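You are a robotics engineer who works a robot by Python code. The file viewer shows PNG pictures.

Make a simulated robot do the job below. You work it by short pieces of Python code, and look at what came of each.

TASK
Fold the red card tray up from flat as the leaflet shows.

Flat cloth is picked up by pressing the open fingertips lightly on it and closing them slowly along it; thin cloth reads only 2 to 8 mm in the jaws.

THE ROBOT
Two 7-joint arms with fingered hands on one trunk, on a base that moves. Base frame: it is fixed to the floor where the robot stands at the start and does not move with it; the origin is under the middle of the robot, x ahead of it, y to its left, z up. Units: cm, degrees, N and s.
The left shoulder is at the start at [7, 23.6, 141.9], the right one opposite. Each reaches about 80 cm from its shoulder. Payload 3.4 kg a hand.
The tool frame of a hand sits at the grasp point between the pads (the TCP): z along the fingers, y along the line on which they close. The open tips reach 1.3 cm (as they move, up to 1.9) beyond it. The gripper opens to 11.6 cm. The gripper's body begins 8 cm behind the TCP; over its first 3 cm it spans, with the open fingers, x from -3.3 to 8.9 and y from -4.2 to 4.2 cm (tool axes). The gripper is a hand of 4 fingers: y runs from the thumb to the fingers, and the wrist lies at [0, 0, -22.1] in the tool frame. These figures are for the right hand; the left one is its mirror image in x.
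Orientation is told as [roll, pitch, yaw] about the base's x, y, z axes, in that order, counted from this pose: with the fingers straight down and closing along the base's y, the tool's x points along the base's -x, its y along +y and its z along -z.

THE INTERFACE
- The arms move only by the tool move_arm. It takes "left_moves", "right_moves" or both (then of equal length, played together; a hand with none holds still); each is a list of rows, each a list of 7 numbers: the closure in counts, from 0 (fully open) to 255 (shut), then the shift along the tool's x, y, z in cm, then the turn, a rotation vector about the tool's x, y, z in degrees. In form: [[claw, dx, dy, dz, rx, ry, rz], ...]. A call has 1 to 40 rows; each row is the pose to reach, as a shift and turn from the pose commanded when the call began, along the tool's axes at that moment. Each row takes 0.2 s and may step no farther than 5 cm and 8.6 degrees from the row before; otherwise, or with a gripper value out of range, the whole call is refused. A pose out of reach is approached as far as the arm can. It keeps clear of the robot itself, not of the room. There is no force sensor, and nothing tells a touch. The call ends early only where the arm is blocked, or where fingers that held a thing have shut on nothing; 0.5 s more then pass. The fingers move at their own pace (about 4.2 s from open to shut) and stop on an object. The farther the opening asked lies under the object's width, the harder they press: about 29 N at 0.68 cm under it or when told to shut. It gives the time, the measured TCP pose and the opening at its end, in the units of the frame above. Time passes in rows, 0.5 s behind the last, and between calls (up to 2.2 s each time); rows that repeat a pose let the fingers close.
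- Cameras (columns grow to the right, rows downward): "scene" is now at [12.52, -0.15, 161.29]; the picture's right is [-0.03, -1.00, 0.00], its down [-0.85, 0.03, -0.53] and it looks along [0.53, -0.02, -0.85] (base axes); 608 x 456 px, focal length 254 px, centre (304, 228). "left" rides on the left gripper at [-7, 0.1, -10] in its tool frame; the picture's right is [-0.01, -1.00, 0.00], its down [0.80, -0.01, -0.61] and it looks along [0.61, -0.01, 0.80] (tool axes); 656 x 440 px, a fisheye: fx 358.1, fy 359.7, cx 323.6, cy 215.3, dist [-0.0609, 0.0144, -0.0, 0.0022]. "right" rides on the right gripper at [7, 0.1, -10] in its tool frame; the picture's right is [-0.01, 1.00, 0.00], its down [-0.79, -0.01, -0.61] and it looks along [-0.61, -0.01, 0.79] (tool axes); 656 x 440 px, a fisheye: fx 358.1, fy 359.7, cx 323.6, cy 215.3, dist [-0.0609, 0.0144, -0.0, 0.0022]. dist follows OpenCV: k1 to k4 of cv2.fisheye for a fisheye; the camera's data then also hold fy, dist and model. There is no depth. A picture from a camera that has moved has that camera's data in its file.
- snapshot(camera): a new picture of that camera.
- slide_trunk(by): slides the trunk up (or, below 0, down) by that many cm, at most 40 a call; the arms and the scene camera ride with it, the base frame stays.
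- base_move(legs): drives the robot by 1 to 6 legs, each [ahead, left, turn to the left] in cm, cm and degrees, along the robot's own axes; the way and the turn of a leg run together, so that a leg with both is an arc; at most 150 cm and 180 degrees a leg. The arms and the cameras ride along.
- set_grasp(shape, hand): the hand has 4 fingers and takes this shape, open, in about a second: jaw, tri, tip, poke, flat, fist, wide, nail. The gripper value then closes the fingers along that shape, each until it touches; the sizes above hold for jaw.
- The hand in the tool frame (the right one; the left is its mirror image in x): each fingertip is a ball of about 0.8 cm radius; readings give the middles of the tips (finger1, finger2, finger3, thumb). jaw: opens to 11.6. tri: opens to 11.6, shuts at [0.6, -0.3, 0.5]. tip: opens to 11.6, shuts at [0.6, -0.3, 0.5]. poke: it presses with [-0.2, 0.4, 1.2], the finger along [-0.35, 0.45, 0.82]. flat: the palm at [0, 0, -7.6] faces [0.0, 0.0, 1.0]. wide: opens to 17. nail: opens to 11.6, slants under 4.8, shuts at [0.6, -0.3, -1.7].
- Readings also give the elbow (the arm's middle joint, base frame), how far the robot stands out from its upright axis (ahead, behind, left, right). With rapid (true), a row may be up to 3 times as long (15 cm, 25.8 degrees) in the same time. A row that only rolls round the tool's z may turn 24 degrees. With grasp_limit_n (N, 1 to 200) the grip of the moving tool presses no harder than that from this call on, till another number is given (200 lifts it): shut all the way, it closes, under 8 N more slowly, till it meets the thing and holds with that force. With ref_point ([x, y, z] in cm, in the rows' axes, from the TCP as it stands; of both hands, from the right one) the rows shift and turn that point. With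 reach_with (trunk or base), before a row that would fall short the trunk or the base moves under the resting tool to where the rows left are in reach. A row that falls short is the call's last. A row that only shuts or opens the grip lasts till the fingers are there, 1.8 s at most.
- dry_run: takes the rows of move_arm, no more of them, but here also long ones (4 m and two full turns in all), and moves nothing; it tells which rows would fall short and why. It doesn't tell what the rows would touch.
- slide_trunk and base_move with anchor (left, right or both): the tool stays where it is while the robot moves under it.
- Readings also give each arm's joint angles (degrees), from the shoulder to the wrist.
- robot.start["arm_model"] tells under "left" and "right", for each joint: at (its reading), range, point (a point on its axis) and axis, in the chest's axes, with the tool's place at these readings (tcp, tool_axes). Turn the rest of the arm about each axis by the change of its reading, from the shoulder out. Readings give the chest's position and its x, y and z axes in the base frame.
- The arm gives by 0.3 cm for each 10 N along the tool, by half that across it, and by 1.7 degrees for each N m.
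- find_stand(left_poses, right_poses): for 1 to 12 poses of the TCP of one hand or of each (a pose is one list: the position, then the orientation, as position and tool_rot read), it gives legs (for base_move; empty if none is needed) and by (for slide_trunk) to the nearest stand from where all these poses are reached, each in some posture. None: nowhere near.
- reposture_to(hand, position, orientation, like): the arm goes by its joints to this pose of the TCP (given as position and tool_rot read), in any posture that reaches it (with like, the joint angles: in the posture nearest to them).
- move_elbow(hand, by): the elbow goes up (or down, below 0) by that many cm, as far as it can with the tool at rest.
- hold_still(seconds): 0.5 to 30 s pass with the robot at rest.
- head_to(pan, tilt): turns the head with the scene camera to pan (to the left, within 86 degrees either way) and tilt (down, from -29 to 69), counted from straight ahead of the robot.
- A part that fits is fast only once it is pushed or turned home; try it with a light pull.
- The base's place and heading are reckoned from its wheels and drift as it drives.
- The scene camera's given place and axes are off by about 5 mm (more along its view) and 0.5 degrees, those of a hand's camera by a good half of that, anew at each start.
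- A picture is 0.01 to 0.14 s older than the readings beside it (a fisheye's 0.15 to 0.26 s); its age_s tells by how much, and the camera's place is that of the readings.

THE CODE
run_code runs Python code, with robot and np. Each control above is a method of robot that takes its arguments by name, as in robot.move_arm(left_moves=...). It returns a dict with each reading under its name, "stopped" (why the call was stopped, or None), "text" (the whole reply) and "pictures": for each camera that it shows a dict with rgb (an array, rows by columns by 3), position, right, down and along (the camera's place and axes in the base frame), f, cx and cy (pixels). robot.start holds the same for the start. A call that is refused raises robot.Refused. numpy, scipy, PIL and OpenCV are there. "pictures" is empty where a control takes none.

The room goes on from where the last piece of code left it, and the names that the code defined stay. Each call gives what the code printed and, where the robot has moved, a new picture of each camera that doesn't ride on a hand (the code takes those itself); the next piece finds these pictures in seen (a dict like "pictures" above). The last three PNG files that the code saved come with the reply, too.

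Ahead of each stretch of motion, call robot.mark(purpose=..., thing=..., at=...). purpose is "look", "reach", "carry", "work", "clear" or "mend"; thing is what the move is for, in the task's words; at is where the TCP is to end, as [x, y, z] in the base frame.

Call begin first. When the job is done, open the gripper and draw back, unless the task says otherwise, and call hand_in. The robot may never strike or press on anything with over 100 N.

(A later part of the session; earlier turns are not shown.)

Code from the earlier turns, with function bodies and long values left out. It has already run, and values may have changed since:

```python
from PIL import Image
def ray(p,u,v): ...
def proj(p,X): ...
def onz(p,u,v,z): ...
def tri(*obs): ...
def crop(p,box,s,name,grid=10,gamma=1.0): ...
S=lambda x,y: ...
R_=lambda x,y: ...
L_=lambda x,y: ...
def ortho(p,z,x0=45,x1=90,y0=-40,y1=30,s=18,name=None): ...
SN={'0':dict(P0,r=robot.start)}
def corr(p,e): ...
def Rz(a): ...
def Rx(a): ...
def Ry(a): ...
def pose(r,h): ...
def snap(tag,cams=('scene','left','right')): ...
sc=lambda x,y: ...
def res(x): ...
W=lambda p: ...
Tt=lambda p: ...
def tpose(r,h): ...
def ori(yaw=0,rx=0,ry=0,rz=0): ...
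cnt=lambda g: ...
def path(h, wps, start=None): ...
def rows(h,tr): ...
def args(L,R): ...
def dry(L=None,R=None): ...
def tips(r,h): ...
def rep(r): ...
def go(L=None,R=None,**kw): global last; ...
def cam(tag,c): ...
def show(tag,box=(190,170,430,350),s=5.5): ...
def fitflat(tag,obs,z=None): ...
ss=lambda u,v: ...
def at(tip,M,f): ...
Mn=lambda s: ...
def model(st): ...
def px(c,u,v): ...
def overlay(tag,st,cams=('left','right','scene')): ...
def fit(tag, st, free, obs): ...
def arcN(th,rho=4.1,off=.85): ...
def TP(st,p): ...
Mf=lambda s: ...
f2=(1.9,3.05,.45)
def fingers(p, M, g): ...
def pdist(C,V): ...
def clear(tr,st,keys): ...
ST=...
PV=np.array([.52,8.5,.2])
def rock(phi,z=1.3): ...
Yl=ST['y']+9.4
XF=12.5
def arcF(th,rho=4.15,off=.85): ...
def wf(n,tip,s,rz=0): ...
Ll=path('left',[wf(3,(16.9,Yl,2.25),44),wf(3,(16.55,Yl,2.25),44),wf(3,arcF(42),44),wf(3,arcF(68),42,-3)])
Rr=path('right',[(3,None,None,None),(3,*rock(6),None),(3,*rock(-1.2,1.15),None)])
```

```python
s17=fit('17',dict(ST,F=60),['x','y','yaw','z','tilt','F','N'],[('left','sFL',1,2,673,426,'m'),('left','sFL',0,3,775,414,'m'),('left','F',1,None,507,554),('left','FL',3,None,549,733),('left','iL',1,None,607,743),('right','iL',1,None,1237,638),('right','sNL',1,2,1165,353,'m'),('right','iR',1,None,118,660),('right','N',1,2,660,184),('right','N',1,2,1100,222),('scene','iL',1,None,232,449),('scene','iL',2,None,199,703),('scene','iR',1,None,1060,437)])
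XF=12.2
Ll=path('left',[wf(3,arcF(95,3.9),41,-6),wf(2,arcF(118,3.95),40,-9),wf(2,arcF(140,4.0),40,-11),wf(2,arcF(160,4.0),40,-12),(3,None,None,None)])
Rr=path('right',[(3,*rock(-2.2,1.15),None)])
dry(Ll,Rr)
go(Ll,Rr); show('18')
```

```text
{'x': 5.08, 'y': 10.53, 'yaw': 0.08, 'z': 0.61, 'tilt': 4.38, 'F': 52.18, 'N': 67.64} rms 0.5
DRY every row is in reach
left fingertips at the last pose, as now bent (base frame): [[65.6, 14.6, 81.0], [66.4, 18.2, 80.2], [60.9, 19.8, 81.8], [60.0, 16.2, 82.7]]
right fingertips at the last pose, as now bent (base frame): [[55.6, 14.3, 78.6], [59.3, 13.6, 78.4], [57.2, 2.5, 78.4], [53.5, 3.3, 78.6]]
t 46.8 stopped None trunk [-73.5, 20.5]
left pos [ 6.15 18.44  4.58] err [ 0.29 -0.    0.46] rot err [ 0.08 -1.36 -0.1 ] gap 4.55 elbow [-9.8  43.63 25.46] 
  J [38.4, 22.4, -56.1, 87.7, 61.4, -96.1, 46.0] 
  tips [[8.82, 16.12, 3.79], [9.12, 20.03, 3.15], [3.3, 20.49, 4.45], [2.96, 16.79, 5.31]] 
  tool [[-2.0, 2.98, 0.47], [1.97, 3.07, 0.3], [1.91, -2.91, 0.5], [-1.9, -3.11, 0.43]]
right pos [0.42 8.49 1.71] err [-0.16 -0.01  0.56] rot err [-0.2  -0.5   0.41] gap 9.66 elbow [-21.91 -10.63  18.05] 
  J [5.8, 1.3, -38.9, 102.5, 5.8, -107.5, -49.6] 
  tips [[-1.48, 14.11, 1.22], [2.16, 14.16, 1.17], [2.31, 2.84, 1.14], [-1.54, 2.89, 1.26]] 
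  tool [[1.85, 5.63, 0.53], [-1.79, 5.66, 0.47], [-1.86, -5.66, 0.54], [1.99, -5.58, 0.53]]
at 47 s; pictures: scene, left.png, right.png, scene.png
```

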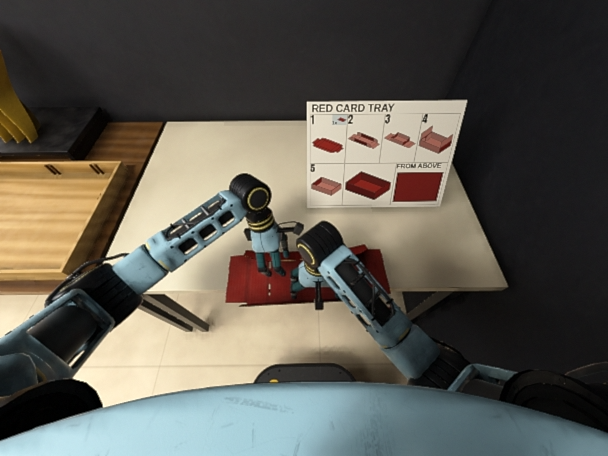

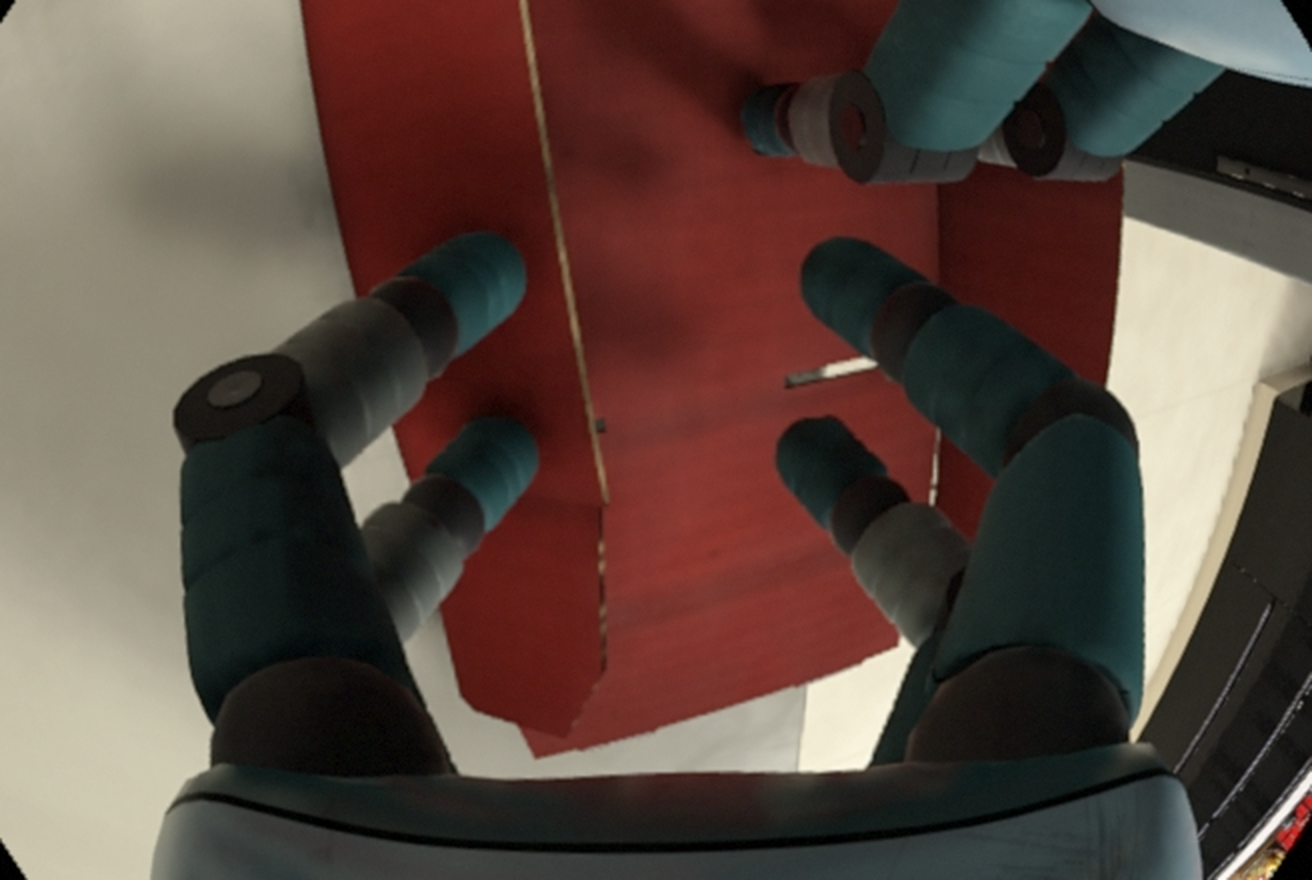

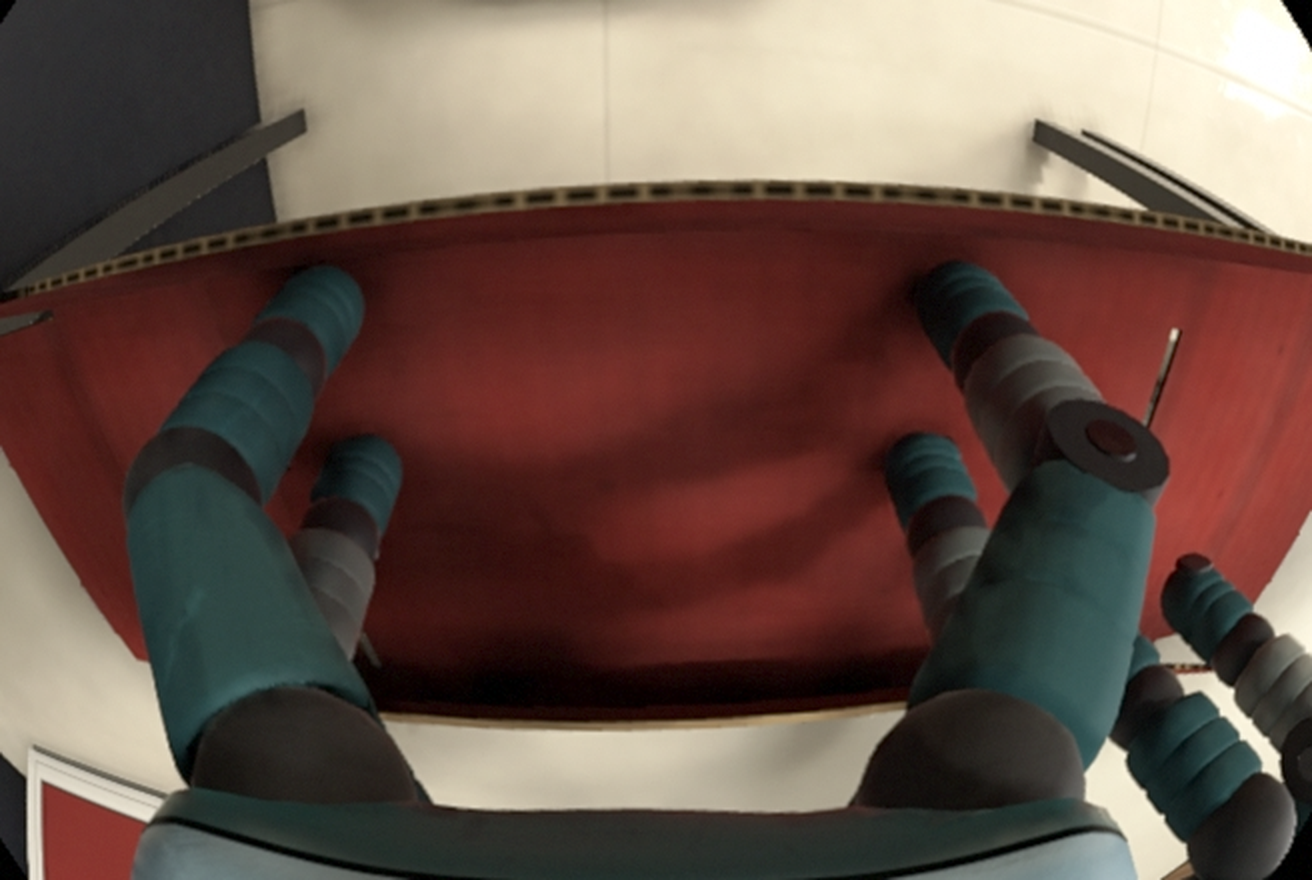

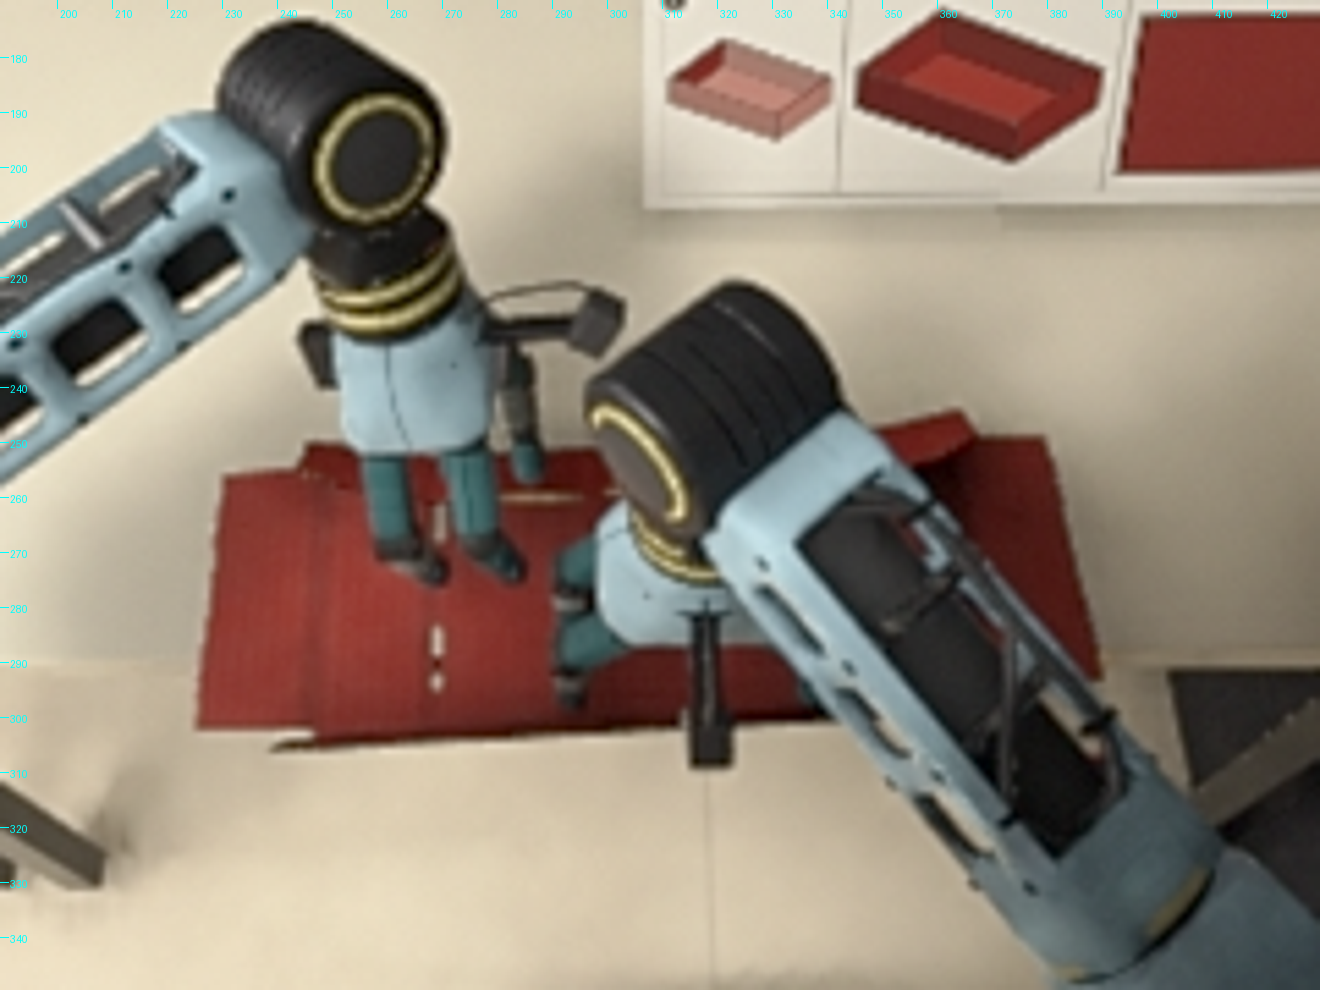

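```python
s18=fit('18',dict(s17,F=140,tilt=0,z=.33),['x','y','yaw','F','N'],[('left','sNL',0,3,786,381,'m'),('left','F',1,None,607,504),('left','FL',3,None,569,737),('left','iL',1,None,536,760),('left','iL',2,None,898,647),('right','sNL',1,2,1177,328,'m'),('right','sFR',1,2,379,666,'m'),('right','iR',1,None,138,659),('right','N',1,2,660,191),('right','N',1,2,1100,215),('right','N',1,2,200,247),('right','F',1,2,650,724),('scene','iL',1,None,222,478),('scene','iL',2,None,196,727),('scene','iR',1,None,1044,437),('scene','iR',2,None,1103,679)])
ST=dict(s18,F=73)
Ll=path('left',[wf(3,arcF(120,4.1),40,-10),wf(3,arcF(80,4.1),38,-6),wf(2,(15.6,Yl+.8,3.6),36,-3)])
robot.mark(purpose='clear',thing='far long wall of the red card tray',at=W(Ll[-1][0]).tolist())
go(Ll); show('19')
```

```text
{'x': 4.55, 'y': 10.82, 'yaw': 1.96, 'F': 143.11, 'N': 67.3} rms 3.41
t 49.1 stopped None trunk [-73.5, 20.5]
left pos [12.84 18.8   4.94] err [-0.06 -0.02 -0.1 ] rot err [-0.01 -0.05 -0.04] gap 4.54 elbow [-7.7  41.87 26.87] 
  J [43.3, 18.2, -53.0, 75.0, 60.1, -92.3, 45.6] 
  tips [[15.87, 16.92, 4.31], [15.45, 20.64, 3.5], [9.71, 20.38, 4.65], [9.91, 16.68, 5.56]] 
  tool [[-2.0, 2.98, 0.47], [1.83, 2.95, 0.48], [1.91, -2.91, 0.5], [-1.9, -3.11, 0.43]]
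right pos [0.45 8.54 1.7 ] err [-0.14  0.04  0.55] rot err [ 0.  -0.4  0.3] gap 9.63 elbow [-22.24 -10.71  17.95] 
  J [5.7, 1.4, -38.8, 102.7, 5.9, -107.4, -49.6] 
  tips [[-1.45, 14.16, 1.23], [2.34, 14.13, 1.13], [2.39, 2.88, 1.15], [-1.53, 2.94, 1.23]] 
  tool [[1.85, 5.63, 0.53], [-1.94, 5.58, 0.51], [-1.93, -5.67, 0.49], [1.99, -5.58, 0.53]]
at 49 s; pictures: scene, left.png, right.png, scene.png
```

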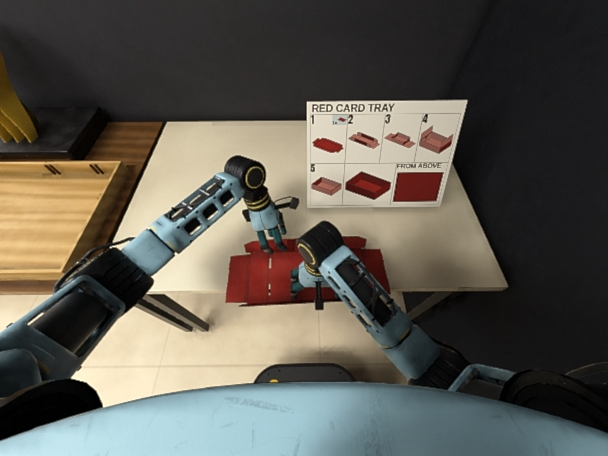

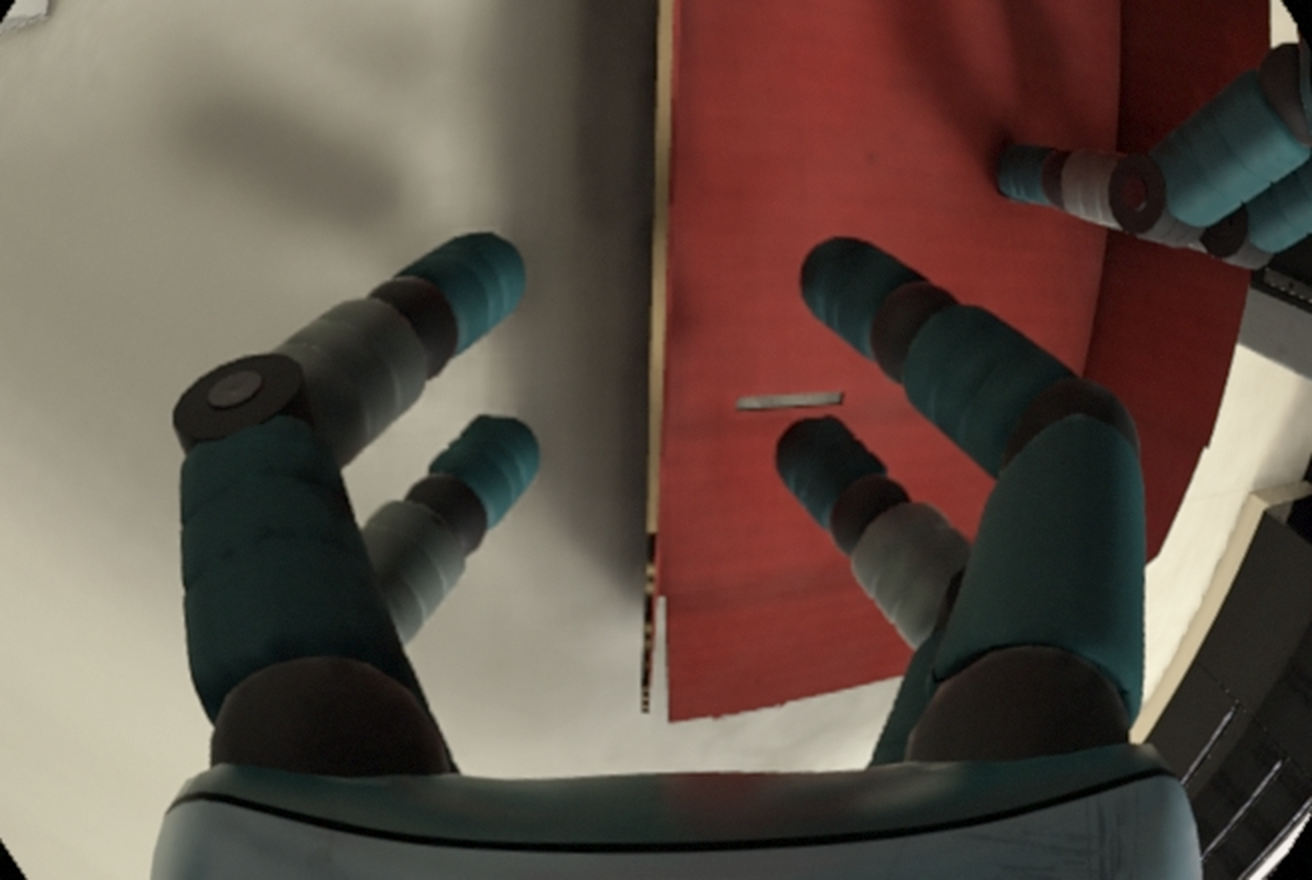

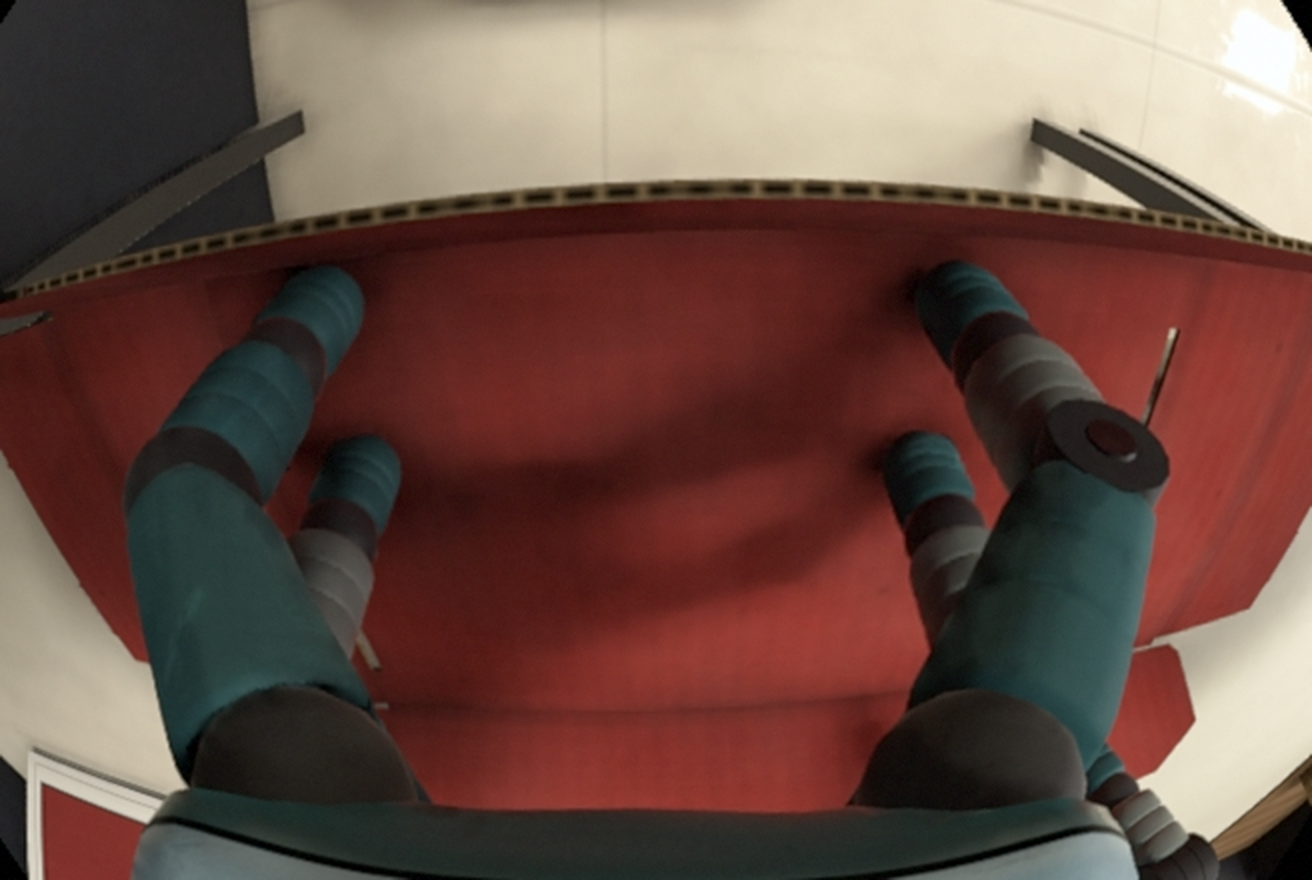

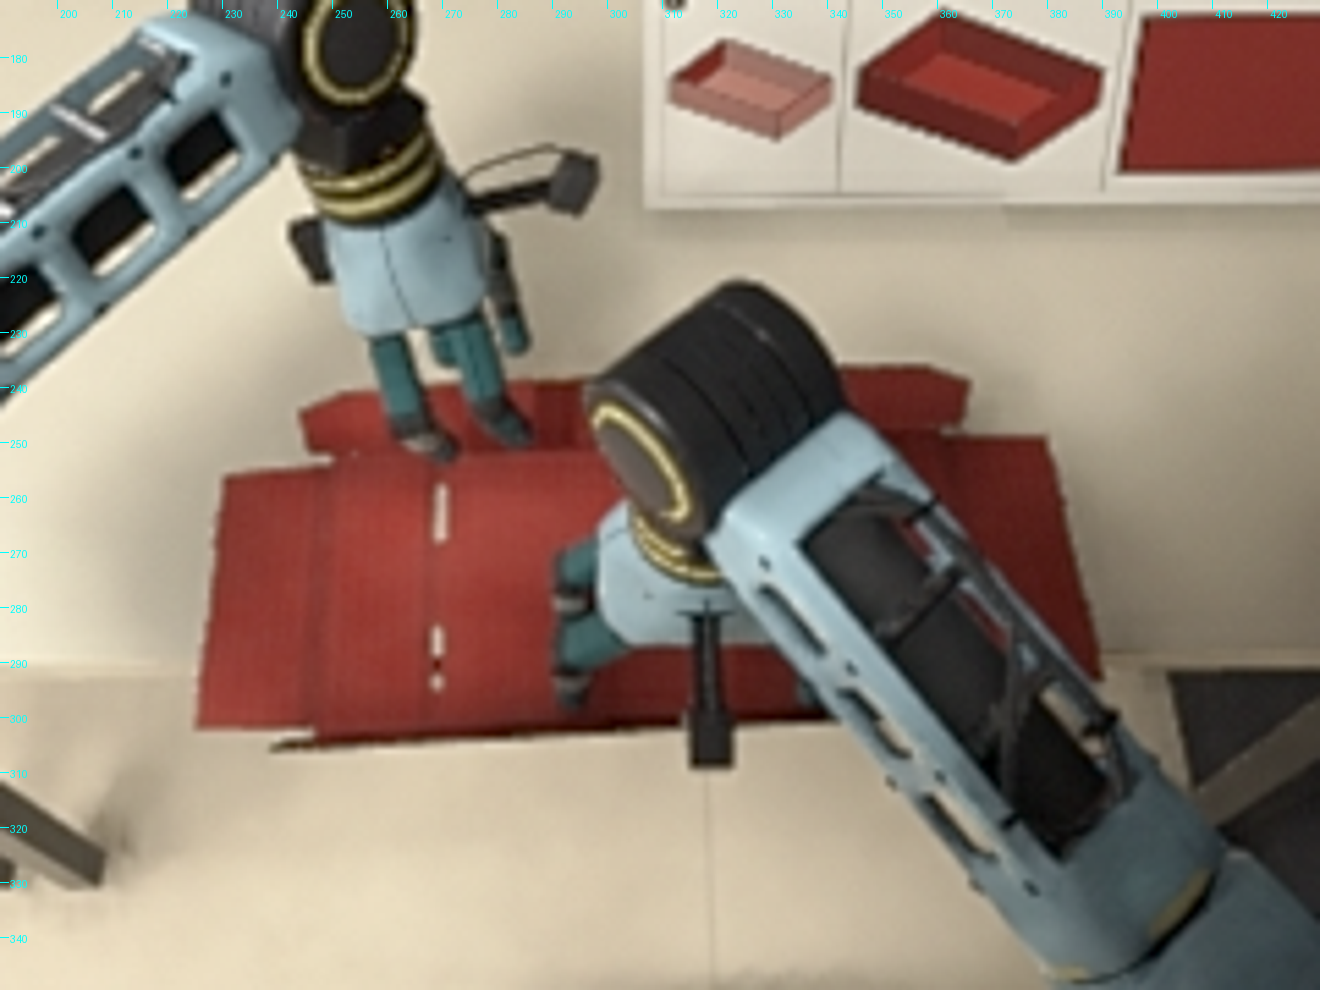

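```python
o19=[('left','sFL',1,2,737,404,'m'),('left','sFL',0,3,844,398,'m'),('left','F',1,None,653,533),('left','FL',3,None,645,713),('left','iL',1,None,669,723),('left','N',1,None,1210,445),('right','iL',1,None,1251,608),('right','FL',3,None,1196,719),('right','sNL',1,2,1176,328,'m'),('right','sFR',1,2,379,668,'m'),('right','iR',1,None,138,659),('right','N',1,2,660,190),('right','N',1,2,1100,214),('right','N',1,2,200,247),('scene','iL',1,None,222,478),('scene','iL',2,None,196,727),('scene','iR',1,None,1046,437),('scene','iR',2,None,1103,679),('scene','FR',3,None,970,382),('scene','NL',3,None,270,749)]
ST=fit('19',ST,['x','y','yaw','F','N'],o19)
fit('19',ST,['x','y','yaw','F','N','z'],[o for o in o19 if o[0]=='right'])
fit('15',ST,['x','y','yaw','N'],[('right','iL',1,None,1232,628),('right','sNL',1,2,1176,363,'m'),('right','sFR',1,2,374,663,'m'),('right','iR',1,None,128,646),('right','N',1,2,660,248),('right','N',1,2,1100,277)])
overlay('19',ST)
```

```text
{'x': 4.67, 'y': 10.81, 'yaw': 2.29, 'F': 73.92, 'N': 66.42} rms 1.16
{'x': 4.57, 'y': 10.78, 'yaw': 2.44, 'F': 74.95, 'N': 67.62, 'z': 0.28} rms 0.4
{'x': 5.18, 'y': 10.57, 'yaw': -0.52, 'N': 67.79} rms 0.47
at 49 s; pictures: left.png, right.png, scene.png
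```

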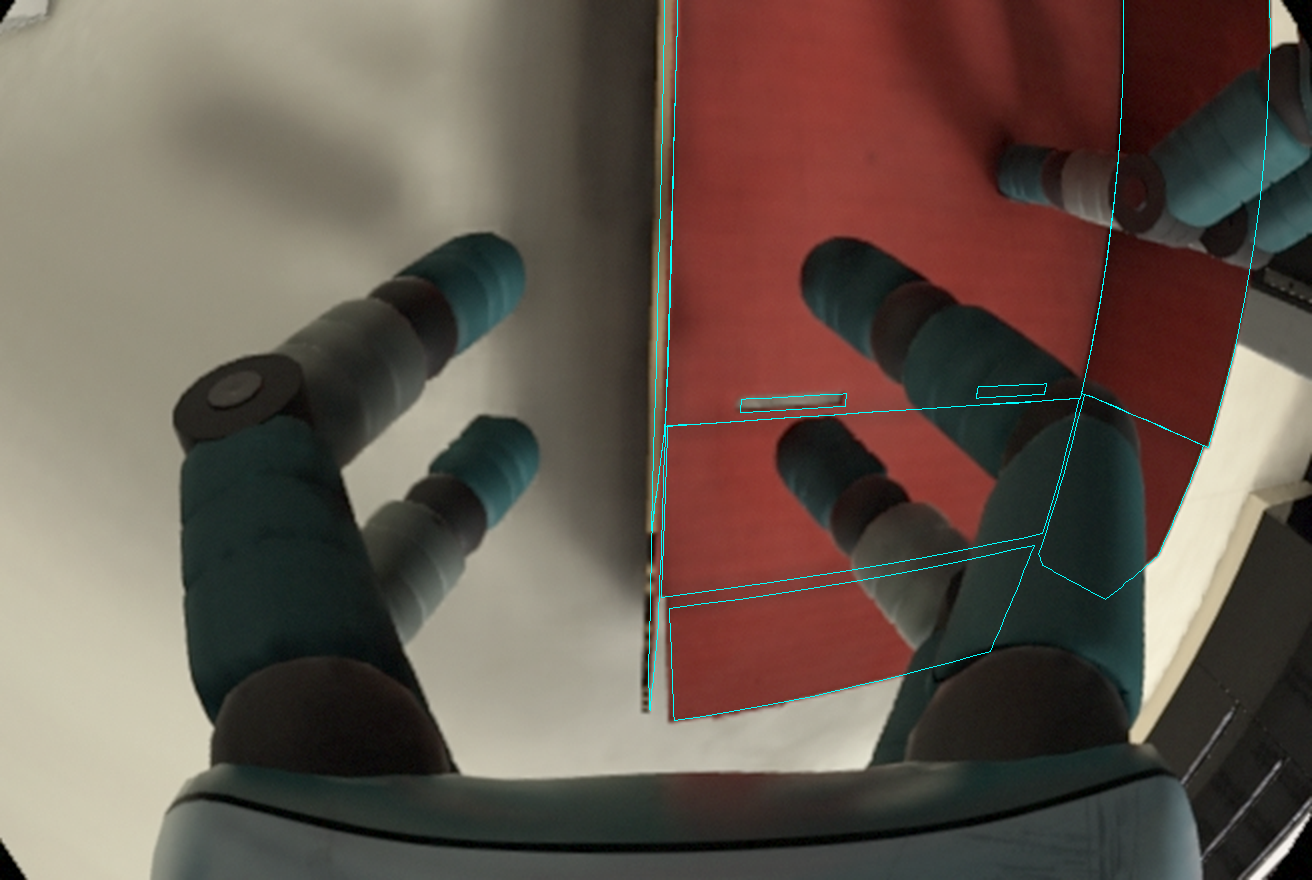

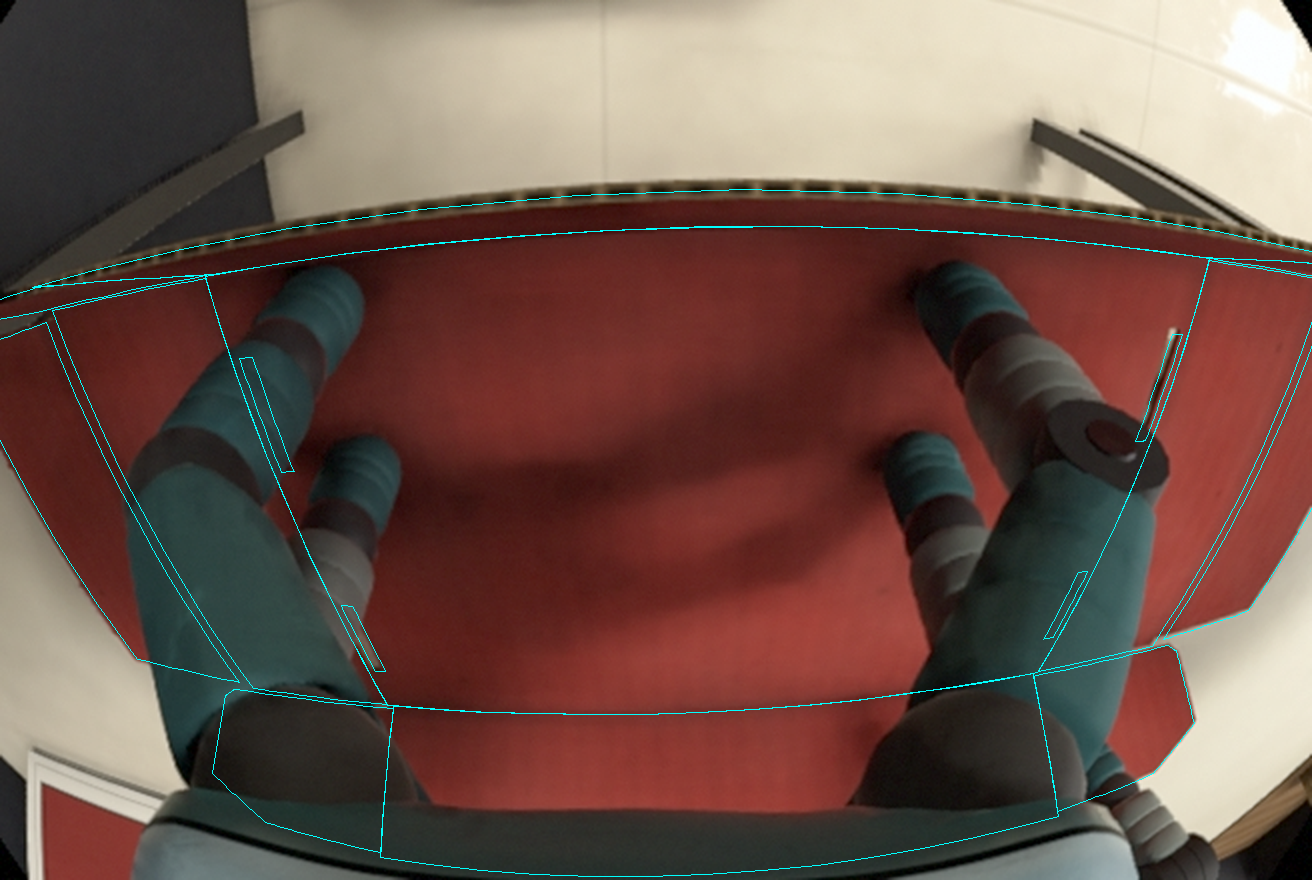

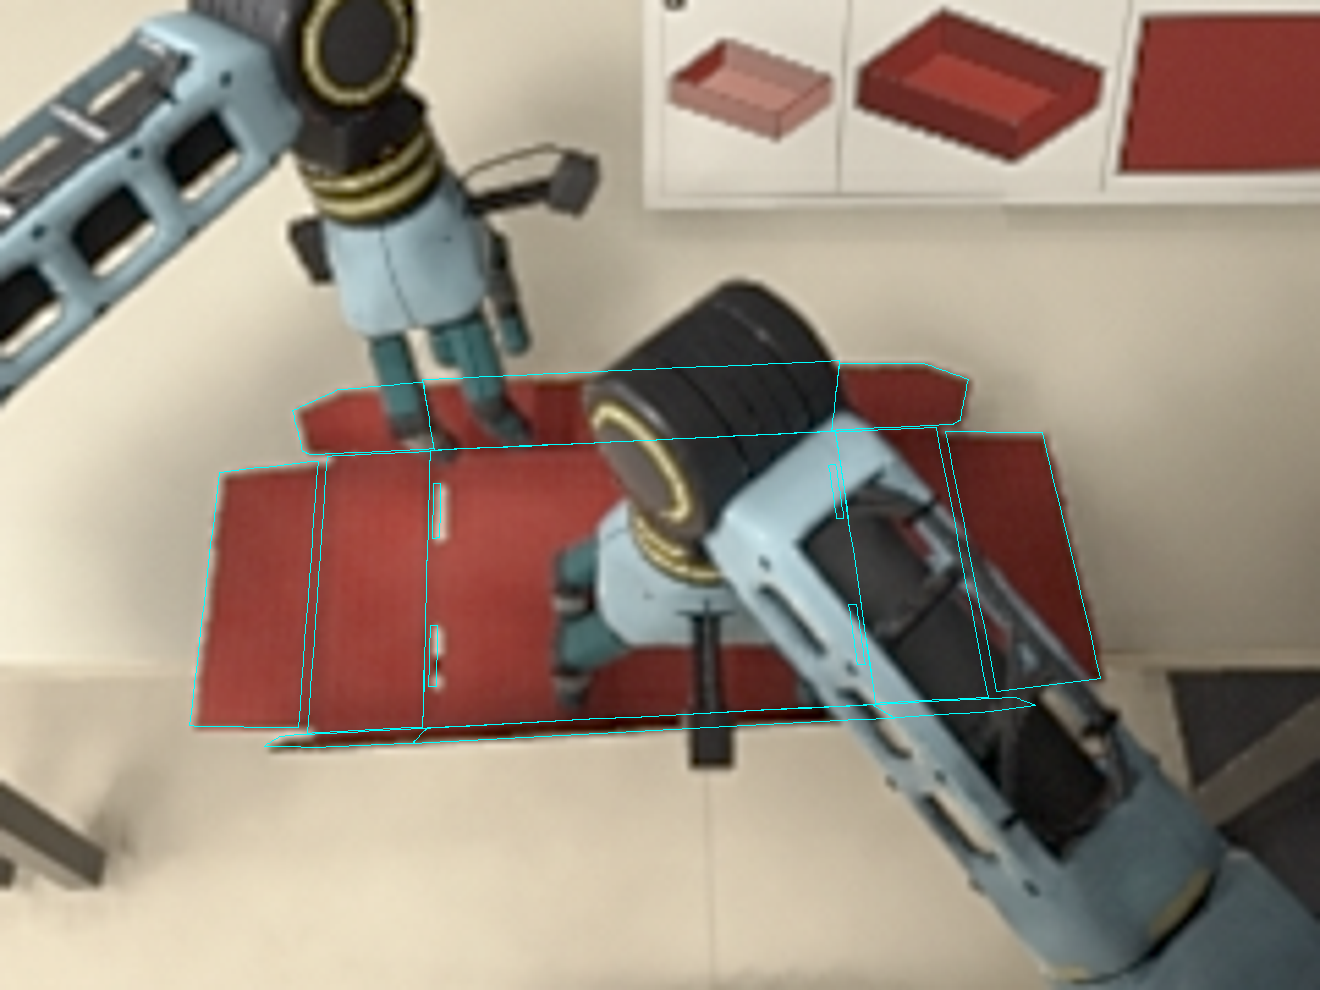

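```python
ST.update(x=4.6,y=10.8,yaw=2.35,N=67.5,F=74.3)
def earpt(st,sx,sy,al,l=4.8,h=2.5,off=.87,th=None):
    t=np.radians(th or st['F' if sx>0 else 'N']);e=np.array([sx*np.cos(t),0,np.sin(t)]);nn=np.array([-sx*np.sin(t),0,np.cos(t)]);ey=np.array([0,sy,0.]);a=np.radians(al)
    return TP(st,np.array([sx*7.2,sy*10.35,.33])+l*(ey*np.cos(a)+nn*np.sin(a))+h*e+off*(ey*np.sin(a)-nn*np.cos(a)))
Me=ori(-90,-18,3,ST['yaw']); G=6.4; f1=(-1.9,4.0,.45); f4=(-1.9,-4.0,.45)
wp=[(6,at(earpt(ST,1,1,-8),Me,f1),Me,G)]+[(2,at(earpt(ST,1,1,a),Me,f1),None,None) for a in (25,60,95,130)]+[(1,at(earpt(ST,1,1,134),Me,f1),None,None)]
Ll=path('left',wp)
clear(Ll,ST,['F','FL','L','iL','NL','N'])
robot.mark(purpose='work',thing='far left ear of the red card tray',at=W(Ll[-1][0]).tolist())
go(Ll); snap('20')
Ll=path('left',[(3,at(earpt(ST,1,1,95),Me,f1),None,None),(3,at(TP(ST,(1.8,15.8,4.0)),Me,f1),None,None)])
robot.mark(purpose='reach',thing='near left ear of the red card tray',at=W(at(earpt(ST,-1,1,-8),Me,f4)).tolist())
go(Ll); show('21')
Image.fromarray((255*(SN['20']['left']['rgb']/255.)**.7).astype(np.uint8)).resize((1312,880),Image.LANCZOS).save('right.png')
```

```text
F [2.3, 2.4, 2.2, 2.7, 3.7, 4.1, 3.9, 4.1, 4.1, 4.1, 4.0, 4.0, 3.5, 3.1, 3.0]
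FL [2.3, 2.5, 2.2, 1.9, 1.4, 0.7, -0.5, 0.3, 1.6, 2.5, 3.2, 3.5, 3.2, 2.8, 2.6]
L [3.4, 2.8, 2.1, 1.4, 1.7, 1.6, 1.6, 1.9, 2.2, 1.7, 1.6, 1.7, 1.7, 1.6, 1.5]
iL [6.7, 5.0, 2.9, 1.3, 0.7, 0.4, 0.7, 0.7, 1.1, 1.4, 1.7, 2.4, 3.5, 4.5, 4.8]
NL [12.3, 11.6, 10.8, 9.8, 8.9, 8.0, 6.9, 5.6, 4.4, 3.4, 2.8, 2.5, 2.7, 3.0, 3.1]
N [12.2, 11.7, 11.2, 10.4, 9.9, 9.2, 8.3, 7.3, 6.2, 4.8, 3.7, 3.0, 3.2, 3.2, 3.2]
t 52.7 stopped None trunk [-73.5, 20.5]
left pos [ 4.01 20.27  3.86] err [-0.17 -0.11 -0.02] rot err [-0.03  0.04 -0.04] gap 6.29 elbow [-15.88  49.7   24.72] 
  J [25.0, 36.1, -51.4, 107.9, 54.8, -81.7, 53.7] 
  tips [[7.96, 18.44, 3.79], [7.89, 22.12, 2.66], [0.0, 21.82, 3.07], [0.19, 18.19, 4.35]] 
  tool [[-1.93, 3.87, 0.49], [1.92, 4.01, 0.42], [1.93, -3.89, 0.42], [-1.92, -3.92, 0.33]]
right pos [0.46 8.51 1.68] err [-0.12  0.01  0.53] rot err [ 0.  -0.4  0.2] gap 9.52 elbow [-22.24 -10.77  17.97] 
  J [5.7, 1.3, -38.7, 102.7, 6.0, -107.5, -49.6] 
  tips [[-1.42, 14.13, 1.21], [2.37, 14.09, 1.11], [2.36, 2.91, 1.2], [-1.52, 2.92, 1.21]] 
  tool [[1.85, 5.63, 0.53], [-1.94, 5.58, 0.51], [-1.89, -5.6, 0.42], [1.99, -5.58, 0.53]]
t 55.0 stopped None trunk [-73.5, 20.5]
left pos [ 1.62 28.29  4.12] err [-0.05 -0.15  0.07] rot err [-0.03  0.04 -0.04] gap 6.32 elbow [-20.04  55.85  28.07] 
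  J [17.1, 52.0, -44.5, 115.7, 62.5, -76.6, 47.4] 
  tips [[5.75, 26.4, 4.01], [5.5, 30.15, 2.92], [-2.38, 29.84, 3.33], [-2.2, 26.21, 4.61]] 
  tool [[-1.99, 4.05, 0.54], [1.92, 4.01, 0.42], [1.93, -3.89, 0.42], [-1.92, -3.92, 0.33]]
right pos [0.46 8.51 1.69] err [-0.12  0.01  0.54] rot err [ 0.  -0.4  0.2] gap 9.63 elbow [-22.24 -10.77  17.97] 
  J [5.7, 1.4, -38.7, 102.7, 6.0, -107.5, -49.6] 
  tips [[-1.42, 14.13, 1.22], [2.37, 14.09, 1.12], [2.36, 2.93, 1.21], [-1.52, 2.92, 1.22]] 
  tool [[1.85, 5.63, 0.53], [-1.94, 5.58, 0.51], [-1.89, -5.58, 0.42], [1.99, -5.58, 0.53]]
at 55 s; pictures: scene, left.png, scene.png, right.png
```

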